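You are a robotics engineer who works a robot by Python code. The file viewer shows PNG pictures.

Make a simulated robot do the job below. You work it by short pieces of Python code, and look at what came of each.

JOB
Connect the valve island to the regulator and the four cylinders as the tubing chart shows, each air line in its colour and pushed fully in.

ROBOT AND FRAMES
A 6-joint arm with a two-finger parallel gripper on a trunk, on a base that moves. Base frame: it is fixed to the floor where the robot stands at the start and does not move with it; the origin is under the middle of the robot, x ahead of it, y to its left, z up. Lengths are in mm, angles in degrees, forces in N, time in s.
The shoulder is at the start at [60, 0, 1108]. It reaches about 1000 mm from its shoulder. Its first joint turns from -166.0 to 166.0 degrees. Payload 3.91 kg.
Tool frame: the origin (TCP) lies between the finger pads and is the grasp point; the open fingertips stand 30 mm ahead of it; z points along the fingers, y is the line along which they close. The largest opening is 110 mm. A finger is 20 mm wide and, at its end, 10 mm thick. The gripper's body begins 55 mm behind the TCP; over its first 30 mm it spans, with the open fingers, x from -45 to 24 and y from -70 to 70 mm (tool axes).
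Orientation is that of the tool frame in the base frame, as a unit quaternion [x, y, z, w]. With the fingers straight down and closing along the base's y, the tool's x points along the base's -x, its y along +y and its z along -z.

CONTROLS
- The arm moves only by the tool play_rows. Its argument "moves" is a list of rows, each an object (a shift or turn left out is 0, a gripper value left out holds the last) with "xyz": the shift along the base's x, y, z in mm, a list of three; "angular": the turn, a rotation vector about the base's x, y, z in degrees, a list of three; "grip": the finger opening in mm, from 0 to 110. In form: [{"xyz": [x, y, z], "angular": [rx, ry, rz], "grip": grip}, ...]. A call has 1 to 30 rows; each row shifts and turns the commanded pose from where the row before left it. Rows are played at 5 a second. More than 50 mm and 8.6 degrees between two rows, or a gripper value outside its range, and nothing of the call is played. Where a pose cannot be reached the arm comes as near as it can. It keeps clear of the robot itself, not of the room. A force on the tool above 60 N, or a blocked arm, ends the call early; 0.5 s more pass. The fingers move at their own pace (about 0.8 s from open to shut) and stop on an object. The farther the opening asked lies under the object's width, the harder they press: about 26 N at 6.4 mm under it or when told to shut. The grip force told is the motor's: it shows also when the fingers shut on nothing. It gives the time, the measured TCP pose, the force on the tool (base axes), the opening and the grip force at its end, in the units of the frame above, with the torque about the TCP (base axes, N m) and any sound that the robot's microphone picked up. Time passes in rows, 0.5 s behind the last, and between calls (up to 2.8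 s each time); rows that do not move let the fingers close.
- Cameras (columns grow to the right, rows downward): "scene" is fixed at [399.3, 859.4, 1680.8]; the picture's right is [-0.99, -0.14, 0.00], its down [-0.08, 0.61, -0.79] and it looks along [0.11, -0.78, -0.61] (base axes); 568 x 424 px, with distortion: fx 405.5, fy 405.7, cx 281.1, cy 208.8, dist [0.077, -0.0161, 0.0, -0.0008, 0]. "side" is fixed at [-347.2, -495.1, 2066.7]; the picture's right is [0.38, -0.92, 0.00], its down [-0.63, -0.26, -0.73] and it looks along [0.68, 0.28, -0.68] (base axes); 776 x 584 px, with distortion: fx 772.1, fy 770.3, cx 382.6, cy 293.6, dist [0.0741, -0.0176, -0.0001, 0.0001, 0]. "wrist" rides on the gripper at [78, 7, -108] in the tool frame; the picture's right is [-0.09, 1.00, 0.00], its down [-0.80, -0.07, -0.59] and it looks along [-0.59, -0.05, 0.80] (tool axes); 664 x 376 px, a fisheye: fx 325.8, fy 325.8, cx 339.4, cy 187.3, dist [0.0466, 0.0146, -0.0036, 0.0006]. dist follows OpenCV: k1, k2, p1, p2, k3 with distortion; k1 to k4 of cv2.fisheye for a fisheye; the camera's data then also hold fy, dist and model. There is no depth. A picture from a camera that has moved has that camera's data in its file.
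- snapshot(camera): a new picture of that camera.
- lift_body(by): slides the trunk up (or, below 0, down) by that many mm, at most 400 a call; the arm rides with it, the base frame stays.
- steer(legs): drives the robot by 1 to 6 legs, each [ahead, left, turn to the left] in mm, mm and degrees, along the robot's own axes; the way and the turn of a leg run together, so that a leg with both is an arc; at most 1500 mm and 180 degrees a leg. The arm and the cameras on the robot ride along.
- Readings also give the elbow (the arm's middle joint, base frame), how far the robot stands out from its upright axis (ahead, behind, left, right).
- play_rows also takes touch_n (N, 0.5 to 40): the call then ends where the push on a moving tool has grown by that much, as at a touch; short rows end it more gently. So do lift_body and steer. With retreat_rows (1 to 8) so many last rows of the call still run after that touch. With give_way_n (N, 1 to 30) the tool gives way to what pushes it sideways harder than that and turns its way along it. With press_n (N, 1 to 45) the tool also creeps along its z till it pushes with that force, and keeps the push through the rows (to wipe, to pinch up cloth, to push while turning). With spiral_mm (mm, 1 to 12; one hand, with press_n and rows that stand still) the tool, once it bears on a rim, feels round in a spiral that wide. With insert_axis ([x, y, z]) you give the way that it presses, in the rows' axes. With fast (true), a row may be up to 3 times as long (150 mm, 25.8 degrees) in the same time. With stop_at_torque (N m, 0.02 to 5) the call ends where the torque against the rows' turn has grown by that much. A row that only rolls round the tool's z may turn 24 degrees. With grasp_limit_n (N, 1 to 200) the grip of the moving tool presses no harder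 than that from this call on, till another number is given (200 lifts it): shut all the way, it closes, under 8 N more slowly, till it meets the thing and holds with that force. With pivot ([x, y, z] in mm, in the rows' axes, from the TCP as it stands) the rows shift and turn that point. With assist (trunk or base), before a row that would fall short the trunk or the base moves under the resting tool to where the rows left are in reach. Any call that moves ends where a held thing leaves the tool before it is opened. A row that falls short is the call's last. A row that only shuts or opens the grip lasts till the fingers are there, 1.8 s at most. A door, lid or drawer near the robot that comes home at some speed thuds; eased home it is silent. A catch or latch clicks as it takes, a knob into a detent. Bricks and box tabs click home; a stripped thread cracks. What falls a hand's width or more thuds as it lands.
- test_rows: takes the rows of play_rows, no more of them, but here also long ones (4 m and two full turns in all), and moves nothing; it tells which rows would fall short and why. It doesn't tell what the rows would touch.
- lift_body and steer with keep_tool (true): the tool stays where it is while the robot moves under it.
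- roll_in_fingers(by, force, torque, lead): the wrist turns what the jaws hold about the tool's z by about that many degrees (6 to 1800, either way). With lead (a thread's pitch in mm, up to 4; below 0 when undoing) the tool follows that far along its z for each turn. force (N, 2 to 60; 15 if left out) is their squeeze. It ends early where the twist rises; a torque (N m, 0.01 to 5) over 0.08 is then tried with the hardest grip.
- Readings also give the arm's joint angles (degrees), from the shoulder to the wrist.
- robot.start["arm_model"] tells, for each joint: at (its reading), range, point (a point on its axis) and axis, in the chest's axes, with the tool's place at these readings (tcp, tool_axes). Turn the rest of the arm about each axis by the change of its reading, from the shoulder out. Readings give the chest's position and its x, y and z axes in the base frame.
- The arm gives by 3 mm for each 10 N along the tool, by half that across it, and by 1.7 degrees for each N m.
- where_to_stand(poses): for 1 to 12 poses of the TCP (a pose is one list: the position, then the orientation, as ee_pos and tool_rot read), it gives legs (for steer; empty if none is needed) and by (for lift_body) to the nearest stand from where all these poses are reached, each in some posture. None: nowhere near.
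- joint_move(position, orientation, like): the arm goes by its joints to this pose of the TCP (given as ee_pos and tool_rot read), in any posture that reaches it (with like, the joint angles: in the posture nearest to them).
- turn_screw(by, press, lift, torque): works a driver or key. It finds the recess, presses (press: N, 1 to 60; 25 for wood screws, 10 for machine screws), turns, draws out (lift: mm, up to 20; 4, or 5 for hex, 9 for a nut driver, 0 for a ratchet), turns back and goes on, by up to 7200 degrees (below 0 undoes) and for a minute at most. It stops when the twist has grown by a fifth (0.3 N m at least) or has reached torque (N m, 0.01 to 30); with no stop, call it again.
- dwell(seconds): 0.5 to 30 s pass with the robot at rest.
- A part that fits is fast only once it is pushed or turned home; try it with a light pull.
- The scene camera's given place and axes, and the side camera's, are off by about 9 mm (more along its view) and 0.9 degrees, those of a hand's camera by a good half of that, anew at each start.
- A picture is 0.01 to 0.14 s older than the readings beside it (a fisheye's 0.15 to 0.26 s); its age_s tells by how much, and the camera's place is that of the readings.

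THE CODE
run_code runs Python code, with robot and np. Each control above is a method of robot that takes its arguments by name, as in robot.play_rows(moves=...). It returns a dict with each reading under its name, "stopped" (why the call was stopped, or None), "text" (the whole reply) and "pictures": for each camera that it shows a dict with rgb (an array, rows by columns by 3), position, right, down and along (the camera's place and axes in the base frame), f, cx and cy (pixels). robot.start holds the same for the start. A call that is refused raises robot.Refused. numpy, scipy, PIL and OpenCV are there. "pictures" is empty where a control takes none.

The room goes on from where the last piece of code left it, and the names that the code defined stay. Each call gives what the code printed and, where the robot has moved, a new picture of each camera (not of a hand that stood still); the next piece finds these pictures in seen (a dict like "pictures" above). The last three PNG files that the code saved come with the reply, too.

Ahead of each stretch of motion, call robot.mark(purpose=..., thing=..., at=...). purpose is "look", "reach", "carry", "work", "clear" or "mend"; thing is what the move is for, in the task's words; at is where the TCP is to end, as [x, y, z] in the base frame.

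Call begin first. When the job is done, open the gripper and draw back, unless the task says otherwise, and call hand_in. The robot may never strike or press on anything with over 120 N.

Request:
begin()

```text
The code runs in /workdir/runs/start0.
t: 0.0
ee_pos: [176.4, 308.6, 1263.4]
tool_rot: [0.0, 1.0, 0.001, 0.001]
contact_force: [0.2, -0.1, 0.1]
torque: [0.0, -0.01, 0.02]
grip_width: 110.1
gripper_force: 0.1
joint angles: [-80.8, 2.1, 0.0, 91.3, 0.0, 86.6, 80.8]
elbow: [52.6, -34.0, 1539.7]
trunk travel left (down, up): [-523.0, 17.0]
robot x, y, heading: [-1.2, 0.1, 0.0]
stands out: [280.0, 280.0, 378.0, 280.0]
chest position: [-0.3, 0.8, 1108.0]
chest axes: [[1.0, 0.0, 0.0003], [0.0, 1.0, -0.0006], [-0.0003, 0.0006, 1.0]]
at 0 s; pictures: scene, wrist, side
```

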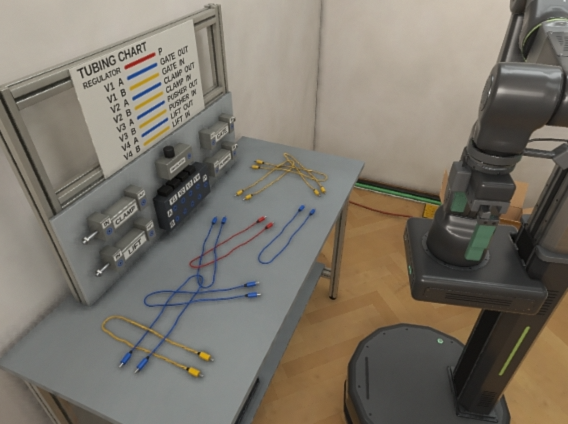

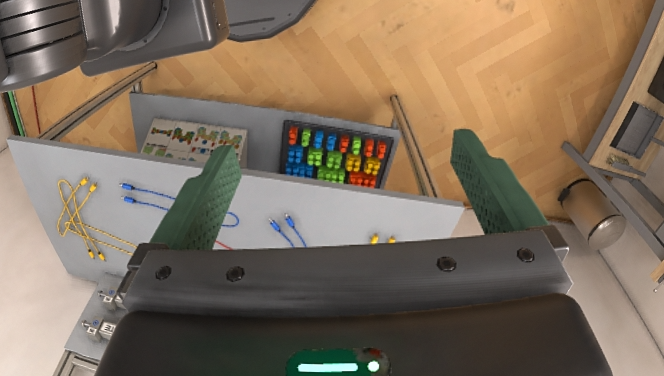

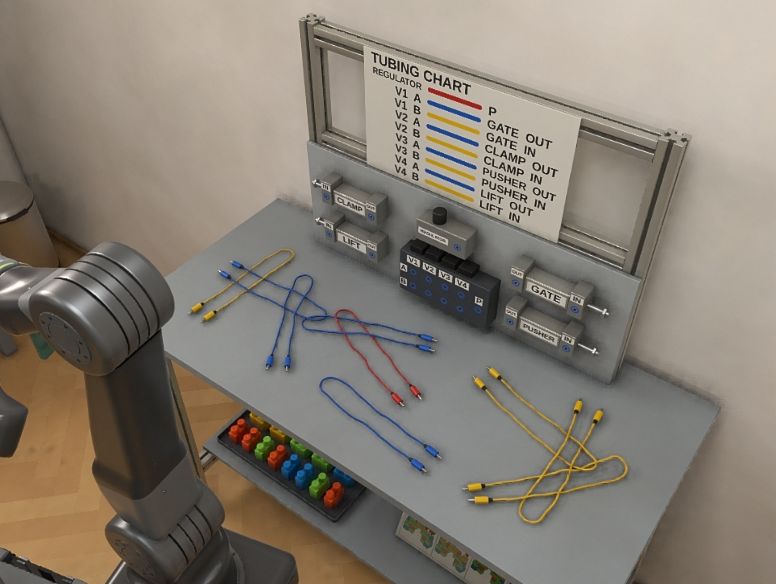

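```python
import numpy as np, cv2, json
from PIL import Image
print(robot.start.keys())
for k,v in robot.start.items():
    if k not in('pictures',): print(k, v)
for c,p in robot.start['pictures'].items():
    print(c,{k:(v if k!='rgb' else v.shape) for k,v in p.items()})
P0=robot.start['pictures']
def crop(img,x0,y0,x1,y1,s,name):
    a=img[y0:y1,x0:x1]
    a=cv2.resize(a,None,fx=s,fy=s,interpolation=cv2.INTER_CUBIC)
    Image.fromarray(a).save(name)
crop(P0['side']['rgb'],290,20,650,400,4,'a.png')
crop(P0['scene']['rgb'],40,20,290,300,5,'b.png')
crop(P0['side']['rgb'],160,220,660,560,3,'c.png')
```

```text
dict_keys(['stopped', 'text', 't', 'ee_pos', 'tool_rot', 'contact_force', 'torque', 'grip_width', 'gripper_force', 'joint angles', 'elbow', 'trunk travel left (down, up)', 'robot x, y, heading', 'stands out', 'chest position', 'chest axes', 'pictures', 'arm_model'])
stopped None
text t: 0.0
ee_pos: [176.4, 308.6, 1263.4]
tool_rot: [0.0, 1.0, 0.001, 0.001]
contact_force: [0.2, -0.1, 0.1]
torque: [0.0, -0.01, 0.02]
grip_width: 110.1
gripper_force: 0.1
joint angles: [-80.8, 2.1, 0.0, 91.3, 0.0, 86.6, 80.8]
elbow: [52.6, -34.0, 1539.7]
trunk travel left (down, up): [-523.0, 17.0]
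robot x, y, heading: [-1.2, 0.1, 0.0]
stands out: [280.0, 280.0, 378.0, 280.0]
chest position: [-0.3, 0.8, 1108.0]
chest axes: [[1.0, 0.0, 0.0003], [0.0, 1.0, -0.0006], [-0.0003, 0.0006, 1.0]]
t 0.0
ee_pos [176.4, 308.6, 1263.4]
tool_rot [0.0, 1.0, 0.001, 0.001]
contact_force [0.2, -0.1, 0.1]
torque [0.0, -0.01, 0.02]
grip_width 110.1
gripper_force 0.1
joint angles [-80.8, 2.1, 0.0, 91.3, 0.0, 86.6, 80.8]
elbow [52.6, -34.0, 1539.7]
trunk travel left (down, up) [-523.0, 17.0]
robot x, y, heading [-1.2, 0.1, 0.0]
stands out [280.0, 280.0, 378.0, 280.0]
chest position [-0.3, 0.8, 1108.0]
chest axes [[1.0, 0.0, 0.0003], [0.0, 1.0, -0.0006], [-0.0003, 0.0006, 1.0]]
arm_model {'at': [-80.82, 2.06, 0.0, 91.3, 0.0, 86.64, 80.83], 'range': [[-164.0, 164.0], [-84.0, 118.0], [0.0, 0.0], [2.0, 152.0], [-164.0, 164.0], [-115.0, 115.0], [-172.0, 172.0]], 'point': [[60.3, -0.6, -179.9], [60.4, -0.7, 0.1], [61.1, 3.8, 129.0], [55.0, -35.0, 431.6], [72.8, 75.7, 375.0], [176.1, 306.5, 360.8], [176.1, 306.6, 290.8]], 'axis': [[-0.0003, 0.0006, -1.0], [-0.9872, 0.1595, 0.0004], [0.0, 0.0, 0.0], [-0.9872, 0.1595, 0.0004], [0.1592, 0.9855, -0.058], [-0.9872, 0.1594, 0.0004], [-0.0003, 0.0006, -1.0]], 'slides': [False, False, False, False, False, False, False], 'tcp': [176.0, 306.6, 155.8], 'tool_axes': [[-1.0, 0.0, 0.0003], [0.0, 1.0, 0.0006], [-0.0003, 0.0006, -1.0]]}
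scene {'position': array([ 399.3,  859.4, 1680.8]), 'right': array([-0.9905, -0.1377,  0.    ]), 'down': array([-0.0846,  0.6084, -0.7891]), 'along': array([ 0.1087, -0.7816, -0.6143]), 'f': 405.5, 'cx': 281.1, 'cy': 208.8, 'fy': 405.7, 'dist': array([ 0.077 , -0.0161,  0.    , -0.0008,  0.    ]), 'model': 'radial', 'age_s': 0.101, 'rgb': (424, 568, 3)}
wrist {'position': array([  96.2,  315.2, 1371.7]), 'right': array([ 8.660e-02,  9.962e-01, -5.000e-04]), 'down': array([ 0.8001, -0.0693,  0.5959]), 'along': array([ 0.5937, -0.0521, -0.8031]), 'f': 325.8, 'cx': 339.4, 'cy': 187.3, 'fy': 325.8, 'dist': array([ 0.0466,  0.0146, -0.0036,  0.0006]), 'model': 'fisheye', 'age_s': 0.184, 'rgb': (376, 664, 3)}
side {'position': array([-347.2, -495.1, 2066.7]), 'right': array([ 0.382 , -0.9242,  0.    ]), 'down': array([-0.6297, -0.2603, -0.732 ]), 'along': array([ 0.6765,  0.2796, -0.6813]), 'f': 772.1, 'cx': 382.6, 'cy': 293.6, 'fy': 770.3, 'dist': array([ 0.0741, -0.0176, -0.0001,  0.0001,  0.    ]), 'model': 'radial', 'age_s': 0.078, 'rgb': (584, 776, 3)}
at 0 s; pictures: a.png, b.png, c.png
```

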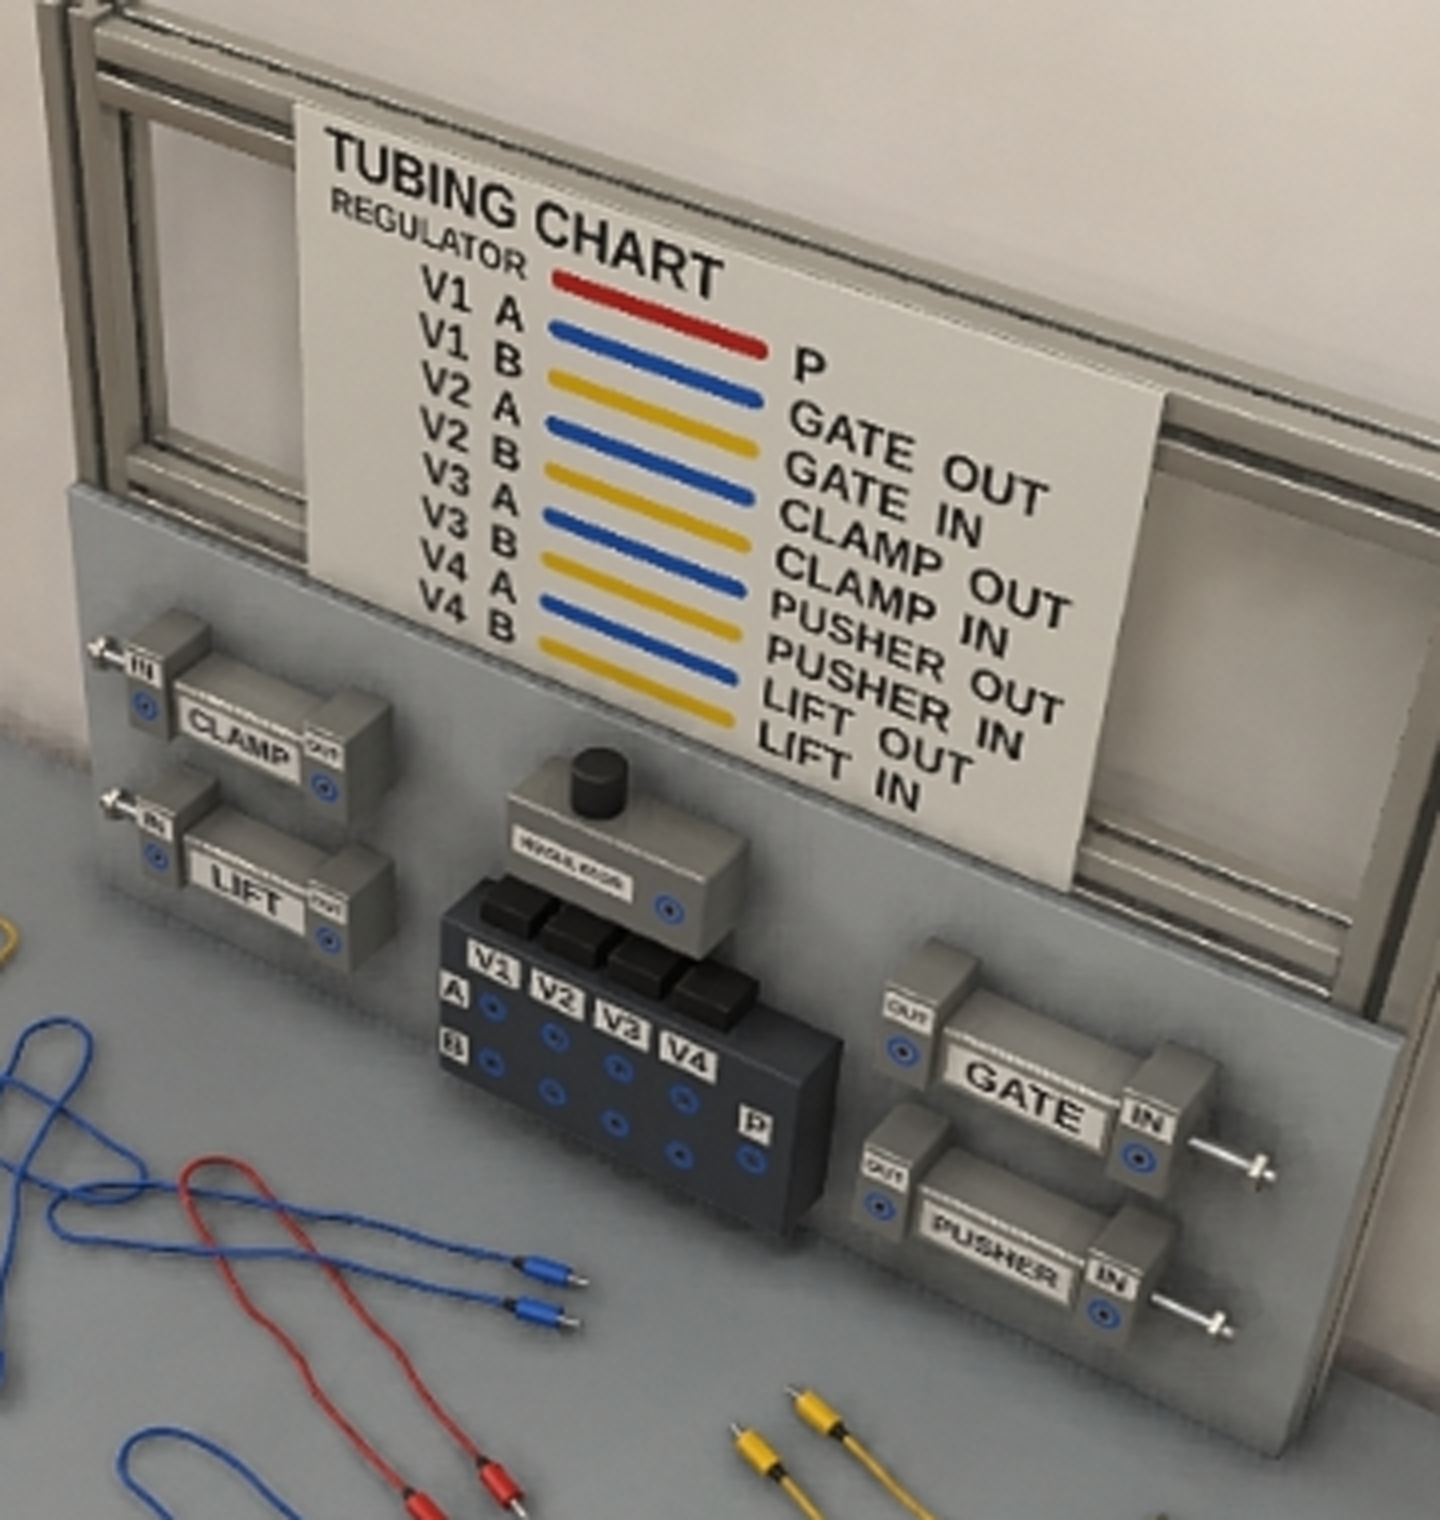

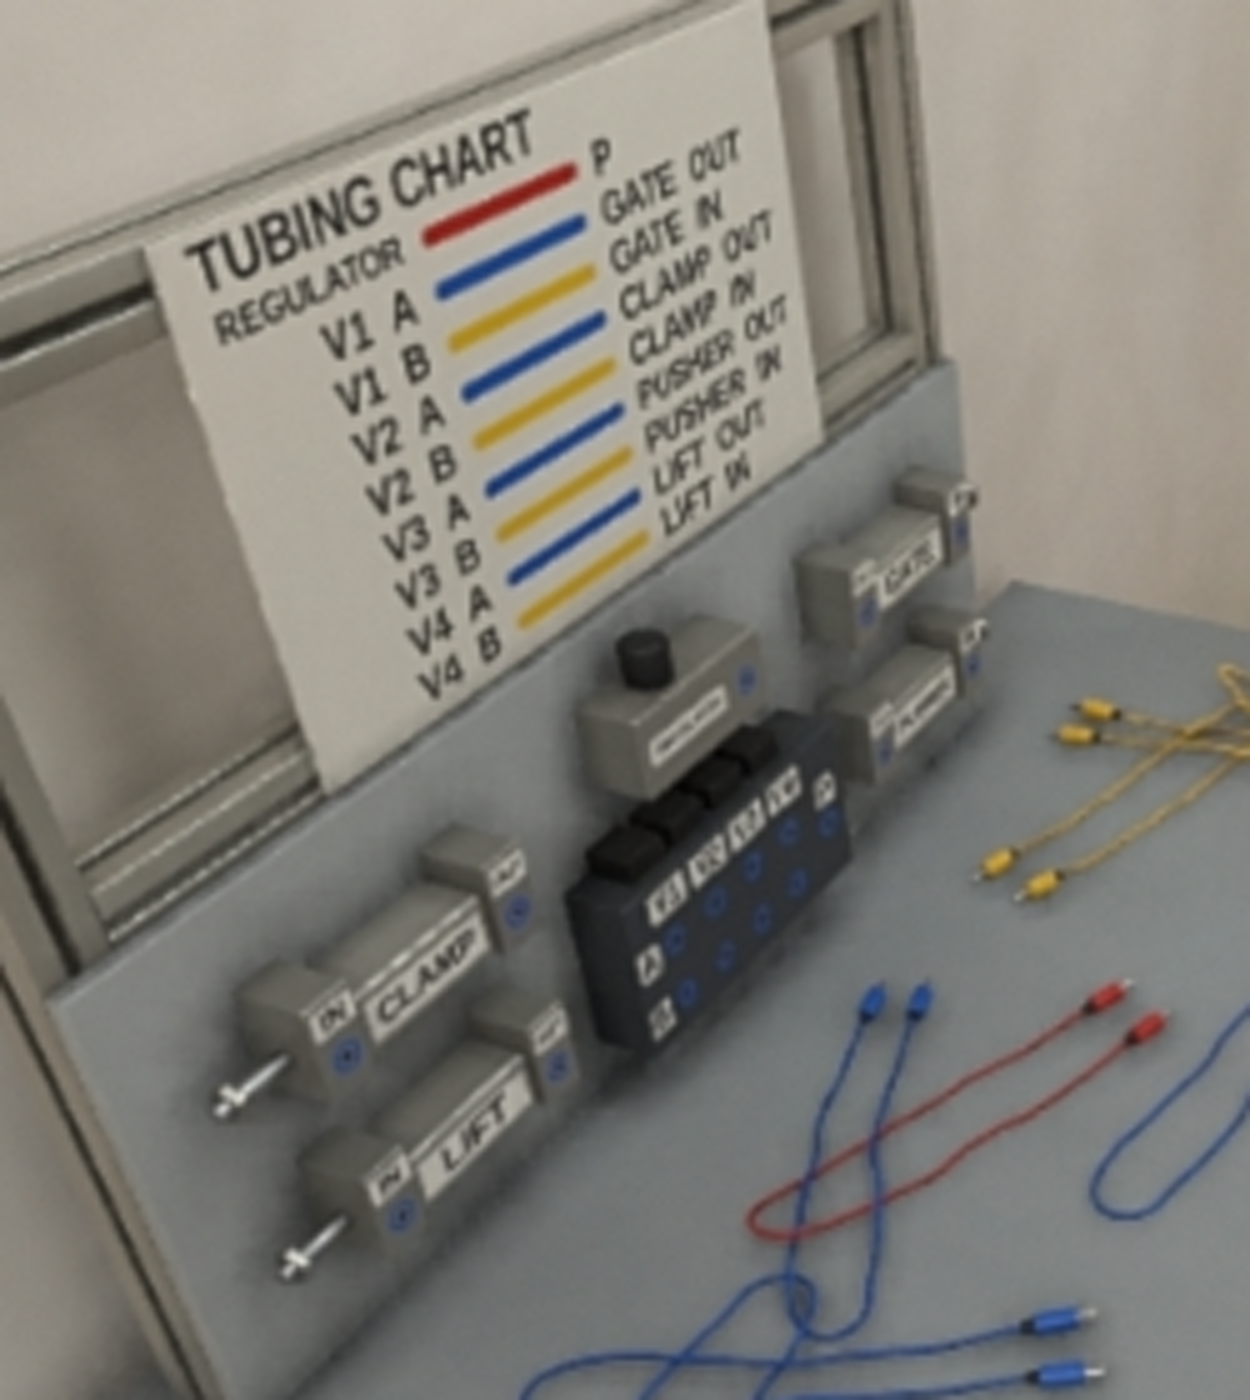

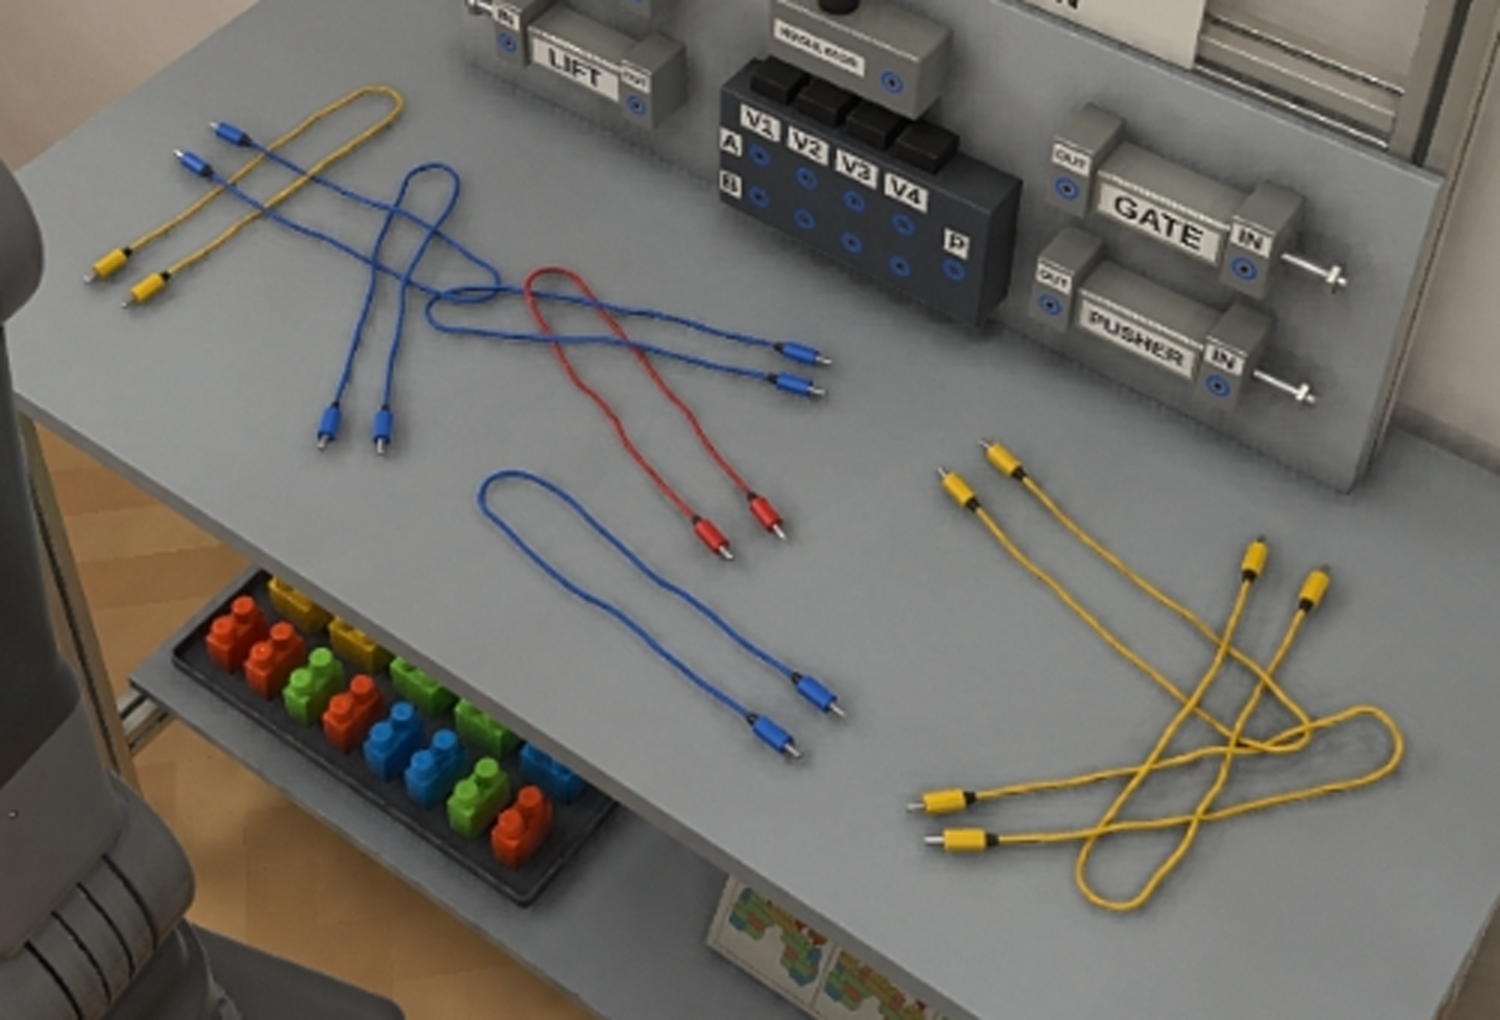

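```python
import time
from scipy.spatial.transform import Rotation as Rot
from scipy.optimize import least_squares
def snap(cam,n=1):
    acc=None
    for i in range(n):
        r=robot.snapshot(camera=cam)
        p=r['pictures'][cam]
        acc=p['rgb'].astype(float) if acc is None else acc+p['rgb']
    q=dict(p); q['rgb']=np.clip(acc/n+0.5,0,255).astype(np.uint8); q['f32']=acc/n
    q['reading']={k:v for k,v in r.items() if k not in('pictures','text')}
    return q
t0=time.time()
S0={c:snap(c,6) for c in ['scene','side','wrist']}
print(time.time()-t0)
print(S0['wrist']['reading'])
def Kof(p): return np.array([[p['f'],0,p['cx']],[0,p['fy'],p['cy']],[0,0,1.]])
def Rof(p):
    R=np.array([p['right'],p['down'],p['along']],float)
    u,s,vt=np.linalg.svd(R); return u@vt
def proj(p,X):
    X=np.atleast_2d(np.array(X,float)); c=(X-p['position'])@Rof(p).T
    if p['model']=='fisheye':
        r=np.hypot(c[:,0],c[:,1]); th=np.arctan2(r,c[:,2]); k=p['dist']
        td=th*(1+k[0]*th**2+k[1]*th**4+k[2]*th**6+k[3]*th**8)
        s=td/np.maximum(r,1e-9)
        return np.c_[p['f']*c[:,0]*s+p['cx'],p['fy']*c[:,1]*s+p['cy']]
    x=c[:,0]/c[:,2];y=c[:,1]/c[:,2];k1,k2,p1,p2,k3=p['dist'];r2=x*x+y*y
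    d=1+k1*r2+k2*r2**2+k3*r2**3
    xd=x*d+2*p1*x*y+p2*(r2+2*x*x); yd=y*d+p1*(r2+2*y*y)+2*p2*x*y
    return np.c_[p['f']*xd+p['cx'],p['fy']*yd+p['cy']]
def ray(p,uv):
    uv=np.atleast_2d(np.array(uv,float))
    if p['model']=='fisheye':
        x=(uv[:,0]-p['cx'])/p['f'];y=(uv[:,1]-p['cy'])/p['fy'];td=np.hypot(x,y);th=td.copy();k=p['dist']
        for i in range(20):
            th=td/(1+k[0]*th**2+k[1]*th**4+k[2]*th**6+k[3]*th**8)
        s=np.sin(th)/np.maximum(td,1e-9)
        c=np.c_[x*s,y*s,np.cos(th)]
    else:
        n=cv2.undistortPoints(uv.reshape(-1,1,2),Kof(p),np.array(p['dist'])).reshape(-1,2)
        c=np.c_[n,np.ones(len(n))]; c/=np.linalg.norm(c,axis=1)[:,None]
    return c@Rof(p)
def tri(obs):
    A=np.zeros((3,3));b=np.zeros(3)
    for p,uv in obs:
        d=ray(p,uv)[0];M=np.eye(3)-np.outer(d,d);A+=M;b+=M@p['position']
    X=np.linalg.solve(A,b)
    return X,[np.round(proj(p,X)[0]-uv,1) for p,uv in obs]
def onplane(p,uv,p0,n):
    d=ray(p,uv); t=((np.array(p0)-p['position'])@n)/(d@n)
    return p['position']+d*t[:,None]
def gcrop(img,x0,y0,x1,y1,s,name,step=10,pts=None):
    a=cv2.resize(img[y0:y1,x0:x1],None,fx=s,fy=s,interpolation=cv2.INTER_CUBIC).copy()
    if step:
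        for x in range((x0//step+1)*step,x1,step):
            X=int((x-x0+0.5)*s); cv2.line(a,(X,0),(X,8),(255,255,0),1)
            if x%(2*step)==0: cv2.putText(a,str(x),(X-12,20),0,0.4,(255,255,0),1)
        for y in range((y0//step+1)*step,y1,step):
            Y=int((y-y0+0.5)*s); cv2.line(a,(0,Y),(8,Y),(255,255,0),1)
            if y%(2*step)==0: cv2.putText(a,str(y),(10,Y+4),0,0.4,(255,255,0),1)
    if pts is not None:
        for u,v in pts:
            cv2.drawMarker(a,(int(round((u-x0+0.5)*s-0.5)),int(round((v-y0+0.5)*s-0.5))),(255,0,255),cv2.MARKER_CROSS,9,1)
    if name: Image.fromarray(a).save(name)
    return a
gcrop(S0['scene']['rgb'],80,130,380,400,5,'a.png')
gcrop(S0['wrist']['rgb'],0,120,480,376,3,'b.png')
gcrop(S0['side']['rgb'],300,160,620,380,5,'c.png')
```

```text
7.472011566162109
{'stopped': None, 'taken': ''}
at 0 s; pictures: a.png, b.png, c.png
```

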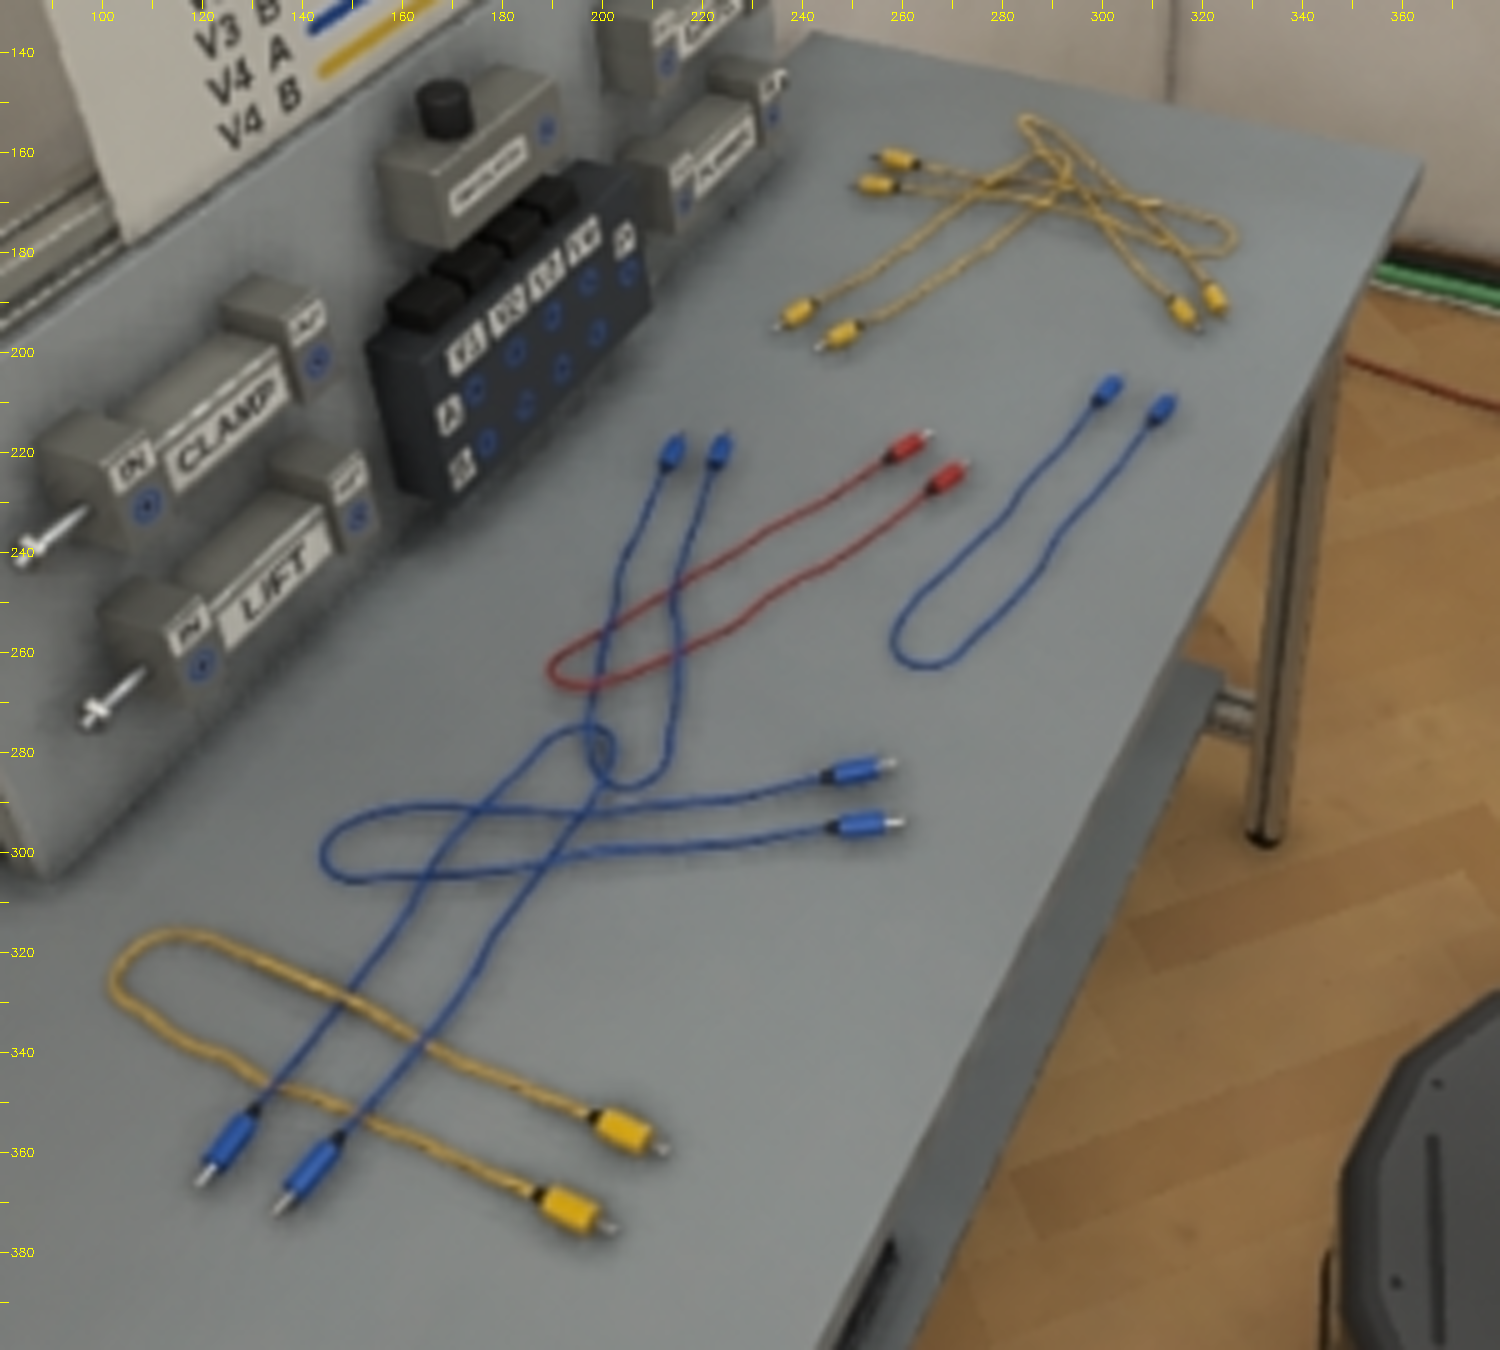

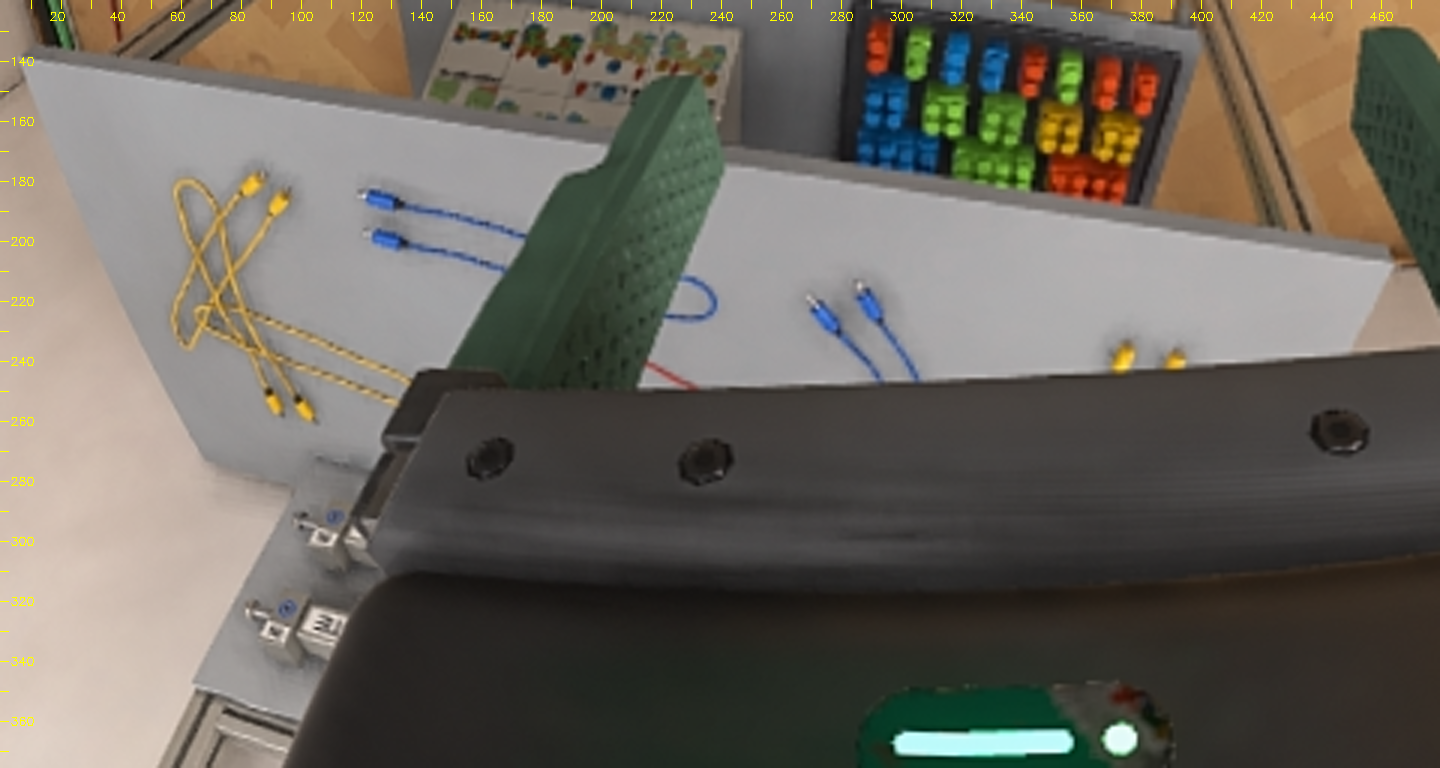

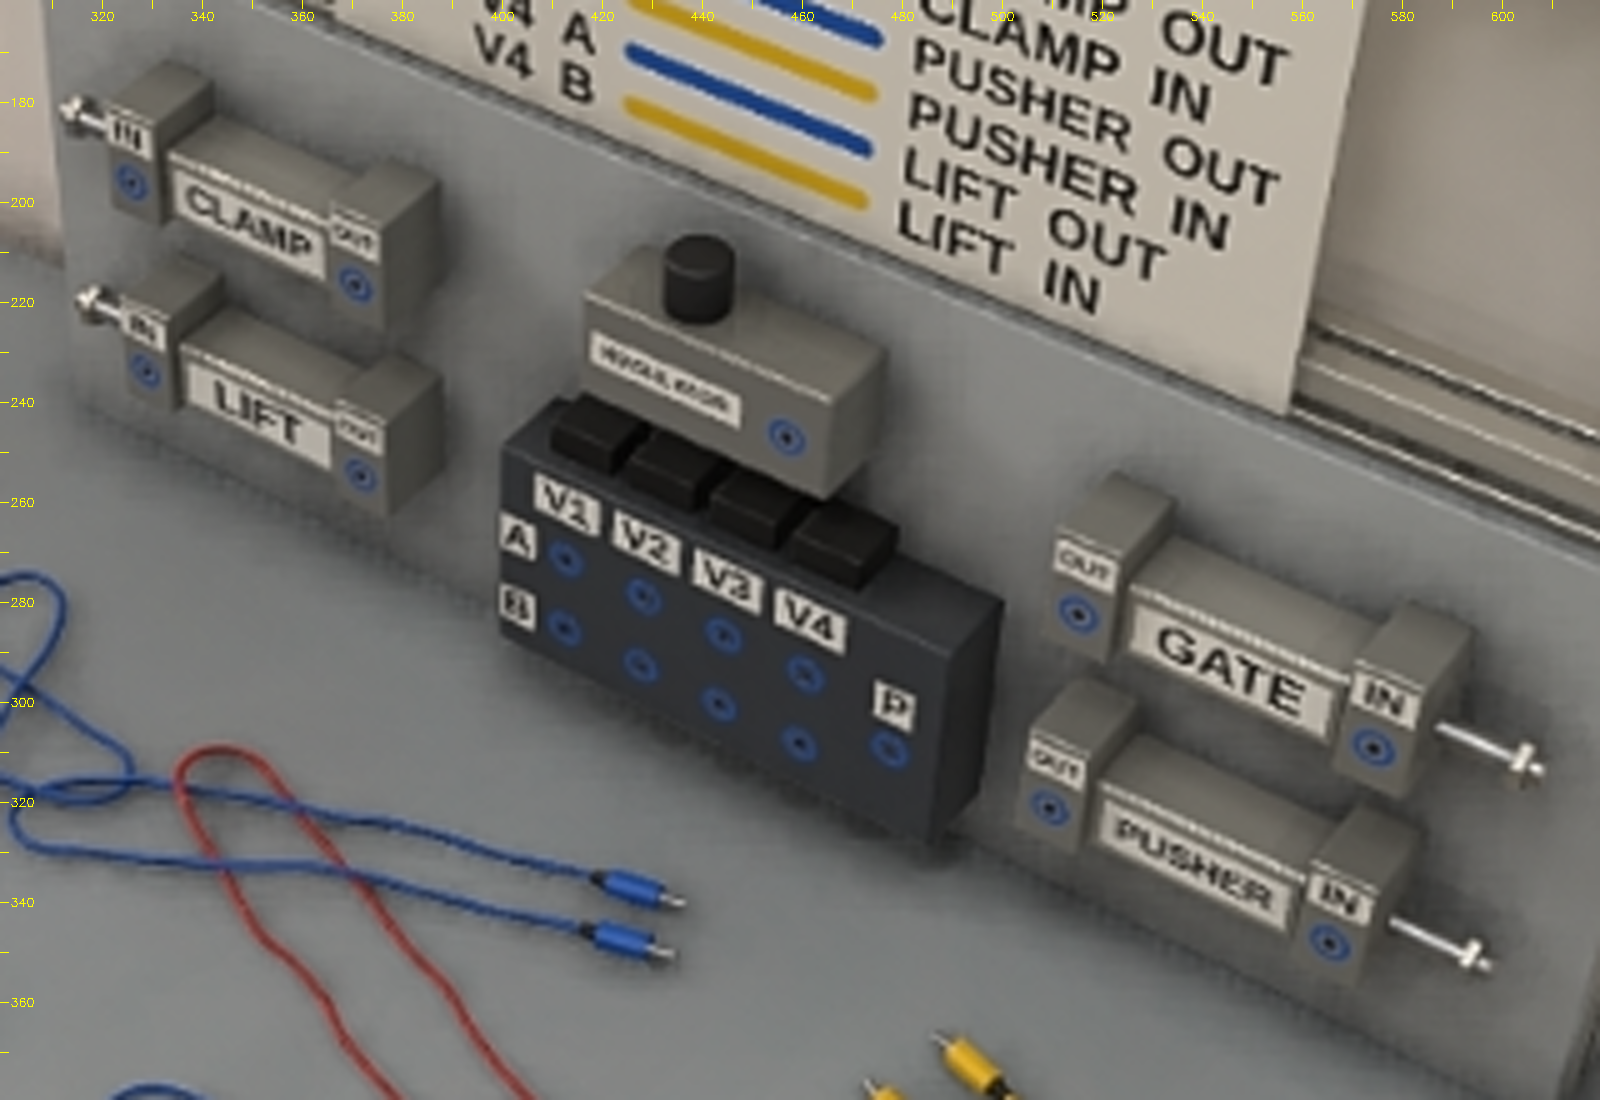

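```python
def uc(X,Y,x0,y0,s): return np.array([x0+(X+0.5)/s-0.5,y0+(Y+0.5)/s-0.5])
side_ports=dict(CI=(131,183),CO=(355,284),LI=(146,371),LO=(361,475),REG=(787,437),V1A=(566,558),V2A=(643,596),V3A=(723,635),V4A=(805,674),V1B=(564,627),V2B=(640,665),V3B=(719,704),V4B=(800,744),P=(890,749),GO=(1078,614),GI=(1374,748),PO=(1049,807),PI=(1329,943))
side_ports={k:uc(*v,300,160,5) for k,v in side_ports.items()}
scene_ports=dict(CI=(146,507),CO=(318,361),LI=(201,665),LO=(358,516),REG=(547,130),V1A=(475,390),V2A=(515,352),V3A=(552,316),V4A=(589,281),V1B=(487,442),V2B=(526,405),V3B=(562,368),V4B=(597,333),P=(628,273),GO=(668,62),PO=(685,203),PI=(773,116))
scene_ports={k:uc(*v,80,130,5) for k,v in scene_ports.items()}
wrist_ports=dict(PI=uc(335,517,0,120,3),GI=uc(288,608,0,120,3))
for k in side_ports:
    obs=[(S0['side'],side_ports[k])]
    if k in scene_ports: obs.append((S0['scene'],scene_ports[k]))
    if k in wrist_ports: obs.append((S0['wrist'],wrist_ports[k]))
    X,e=tri(obs); print(k,X.round(1),e)
# plugs
side_pl=dict(Y1a=(110,264),Y1b=(149,289),B1a=(229,133),B1b=(194,163),B2a=(329,422),B2b=(383,425),B3a=(799,352),B3b=(793,385),Ra=(711,535),Rb=(765,513),B4a=(773,735),B4b=(816,693),Y2a=(1002,459),Y2b=(957,488),Y3a=(1255,558),Y3b=(1315,586),Y4a=(945,801),Y4b=(965,839))
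side_pl={k:uc(*v,160,220,3) for k,v in side_pl.items()}
scene_pl=dict(Y1a=(570,1208),Y1b=(624,1131),B1a=(231,1141),B1b=(313,1167),B2a=(862,824),B2b=(857,770),B3a=(673,452),B3b=(720,451),Ra=(947,477),Rb=(907,446),B4a=(1161,409),B4b=(1108,390),Y2a=(797,313),Y2b=(840,334),Y3a=(875,183),Y3b=(898,159),Y4a=(1183,311),Y4b=(1214,297))
scene_pl={k:uc(*v,80,130,5) for k,v in scene_pl.items()}
wrist_pl=dict(B4a=(380,199),B4b=(385,238),Y4a=(280,205),Y4b=(252,184),Y3a=(305,409),Y3b=(274,402),B2a=(870,305),B2b=(825,318))
wrist_pl={k:uc(*v,0,120,3) for k,v in wrist_pl.items()}
for k in side_pl:
    obs=[(S0['side'],side_pl[k]),(S0['scene'],scene_pl[k])]
    if k in wrist_pl: obs.append((S0['wrist'],wrist_pl[k]))
    X,e=tri(obs); print(k,X.round(1),e)
```

```text
CI [ 920.3  170.8 1032.5] [array([-1.3,  2.8]), array([-2.2, -2.1])]
CO [ 887.3   47.2 1033.3] [array([-1.5,  3.3]), array([-2.2, -2.2])]
LI [920.8 169.9 923.8] [array([-1.4,  2.7]), array([-2.1, -2. ])]
LO [888.4  46.5 923.3] [array([-1.7,  3.2]), array([-2.2, -2.1])]
REG [ 830.3 -168.2 1055.7] [array([-2. ,  4.3]), array([-2.2, -2.5])]
V1A [859.1 -64.2 932.5] [array([-1.9,  3.7]), array([-2.2, -2.2])]
V2A [ 847.9 -104.4  932.7] [array([-2. ,  3.8]), array([-2.2, -2.2])]
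V3A [ 837.5 -145.   932.4] [array([-2. ,  3.9]), array([-2.1, -2.2])]
V4A [ 826.1 -185.7  933.1] [array([-2.2,  4.1]), array([-2.2, -2.2])]
V1B [858.4 -64.5 891.8] [array([-2. ,  3.6]), array([-2.2, -2.2])]
V2B [ 847.6 -104.5  891.3] [array([-2.1,  3.9]), array([-2.3, -2.2])]
V3B [ 837.2 -145.3  891.2] [array([-2.1,  3.9]), array([-2.2, -2.2])]
V4B [ 826.5 -186.1  891. ] [array([-2.2,  4. ]), array([-2.2, -2.2])]
P [ 815.6 -228.1  912.4] [array([-2.4,  4.4]), array([-2.3, -2.3])]
GO [ 794.8 -302.  1033.2] [array([-2.3,  4.7]), array([-2.1, -2.4])]
GI [ 776.4 -429.1 1023.2] [array([-0.1,  4.8]), array([0.7, 3.2])]
PO [ 795.3 -301.9  923.7] [array([-2.6,  4.8]), array([-2.3, -2.4])]
PI [ 763.3 -425.1  919.2] [array([-3.2,  6.4]), array([-2.5, -0.9]), array([-1.5,  1.9])]
Y1a [665.4 387.4 833.1] [array([-1.3,  1.5]), array([-1.5, -1.3])]
Y1b [653.7 346.6 831.6] [array([-1.5,  1.8]), array([-1.7, -1.5])]
B1a [826.5 377.4 838.9] [array([-1.3,  1.8]), array([-1.8, -1.6])]
B1b [784.8 385.  838.3] [array([-1.3,  1.8]), array([-1.7, -1.5])]
B2a [581.7 157.  832.8] [array([-2.9,  2.7]), array([-2.3, -1. ]), array([-1.2,  0.6])]
B2b [592.4 119.8 833.1] [array([-3. ,  3.1]), array([-2.4, -1.2]), array([-1.1,  0.6])]
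B3a [ 765.7 -132.4  838.9] [array([-2.3,  3.8]), array([-2.2, -2.1])]
B3b [ 735.6 -139.2  837.1] [array([-2.2,  3.6]), array([-2. , -1.9])]
Ra [ 584.5 -134.8  836. ] [array([-2.8,  3.9]), array([-2.2, -2. ])]
Rb [ 615.8 -162.   836.6] [array([-2.7,  4. ]), array([-2.2, -2. ])]
B4a [ 453.5 -227.   829. ] [array([-3.9,  4.8]), array([-2.5, -0.7]), array([-1.7,  1.3])]
B4b [ 491.5 -241.8  830.5] [array([-3.9,  5.2]), array([-2.5, -0.8]), array([-1.6,  1.5])]
Y2a [ 720.7 -298.1  839.2] [array([-2.7,  4.6]), array([-2.2, -2.2])]
Y2b [ 684.6 -277.   838.9] [array([-2.7,  4.3]), array([-2.1, -2.1])]
Y3a [ 700.4 -477.   833.5] [array([-3.7,  6.8]), array([-2.5, -0.6]), array([-1.8,  2.1])]
Y3b [ 690.9 -517.4  833.1] [array([-4.2,  7.5]), array([-2.8, -0.9]), array([-1.9,  2. ])]
Y4a [ 448.6 -340.4  829.7] [array([-4.3,  5. ]), array([-2.9, -0.3]), array([-2.6,  1. ])]
Y4b [ 426.7 -359.8  830.1] [array([-4.3,  5.5]), array([-2.7, -0.2]), array([-2.5,  1.7])]
at 0 s; pictures: none, as the robot has not moved
```

```python
st=robot.start
def pose_of(r): return np.array(r['ee_pos'],float),Rot.from_quat(r['tool_rot']).as_matrix()
p,R=pose_of(st)
tips=np.array([[x,y,z] for z in(30,) for y in(-65,-55,55,65) for x in(-10,10)]+[[x,y,-55] for x in(-45,24) for y in(-70,70)]+[[78,7,-108]],float)
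W=p+tips@R.T
gcrop(S0['scene']['rgb'],400,80,560,300,6,'a.png',pts=proj(S0['scene'],W))
gcrop(S0['wrist']['rgb'],110,100,590,300,3,'b.png',pts=proj(S0['wrist'],W))
a=gcrop(S0['side']['rgb'],180,240,450,410,5,None); b=gcrop(S0['side']['rgb'],450,360,720,530,5,None)
Image.fromarray(np.vstack([a,b])).save('c.png')
print(proj(S0['side'],W))
w=S0['wrist']; print((w['position']-p)@R, Rof(w)@R)
```

```text
[[ 52.75442239 349.76096027]
 [ 43.18909613 359.26672828]
 [ 47.08448284 347.84953175]
 [ 37.46506744 357.31115802]
 [-13.91541634 327.34564237]
 [-24.10313593 336.34226278]
 [-19.34072634 325.52697092]
 [-29.57773743 334.48307455]
 [ 55.0234706  292.80588884]
 [-25.08466749 267.56749989]
 [ 20.01255074 325.10273207]
 [-62.81332345 297.75895882]
 [-73.695936   307.47234004]]
[  79.98325323    6.81674677 -108.44676651] [[-0.08664443  0.99623568  0.00268665]
 [-0.80125003 -0.06808308 -0.5944435 ]
 [-0.59202291 -0.0536579   0.80413289]]
at 0 s; pictures: a.png, b.png, c.png
```

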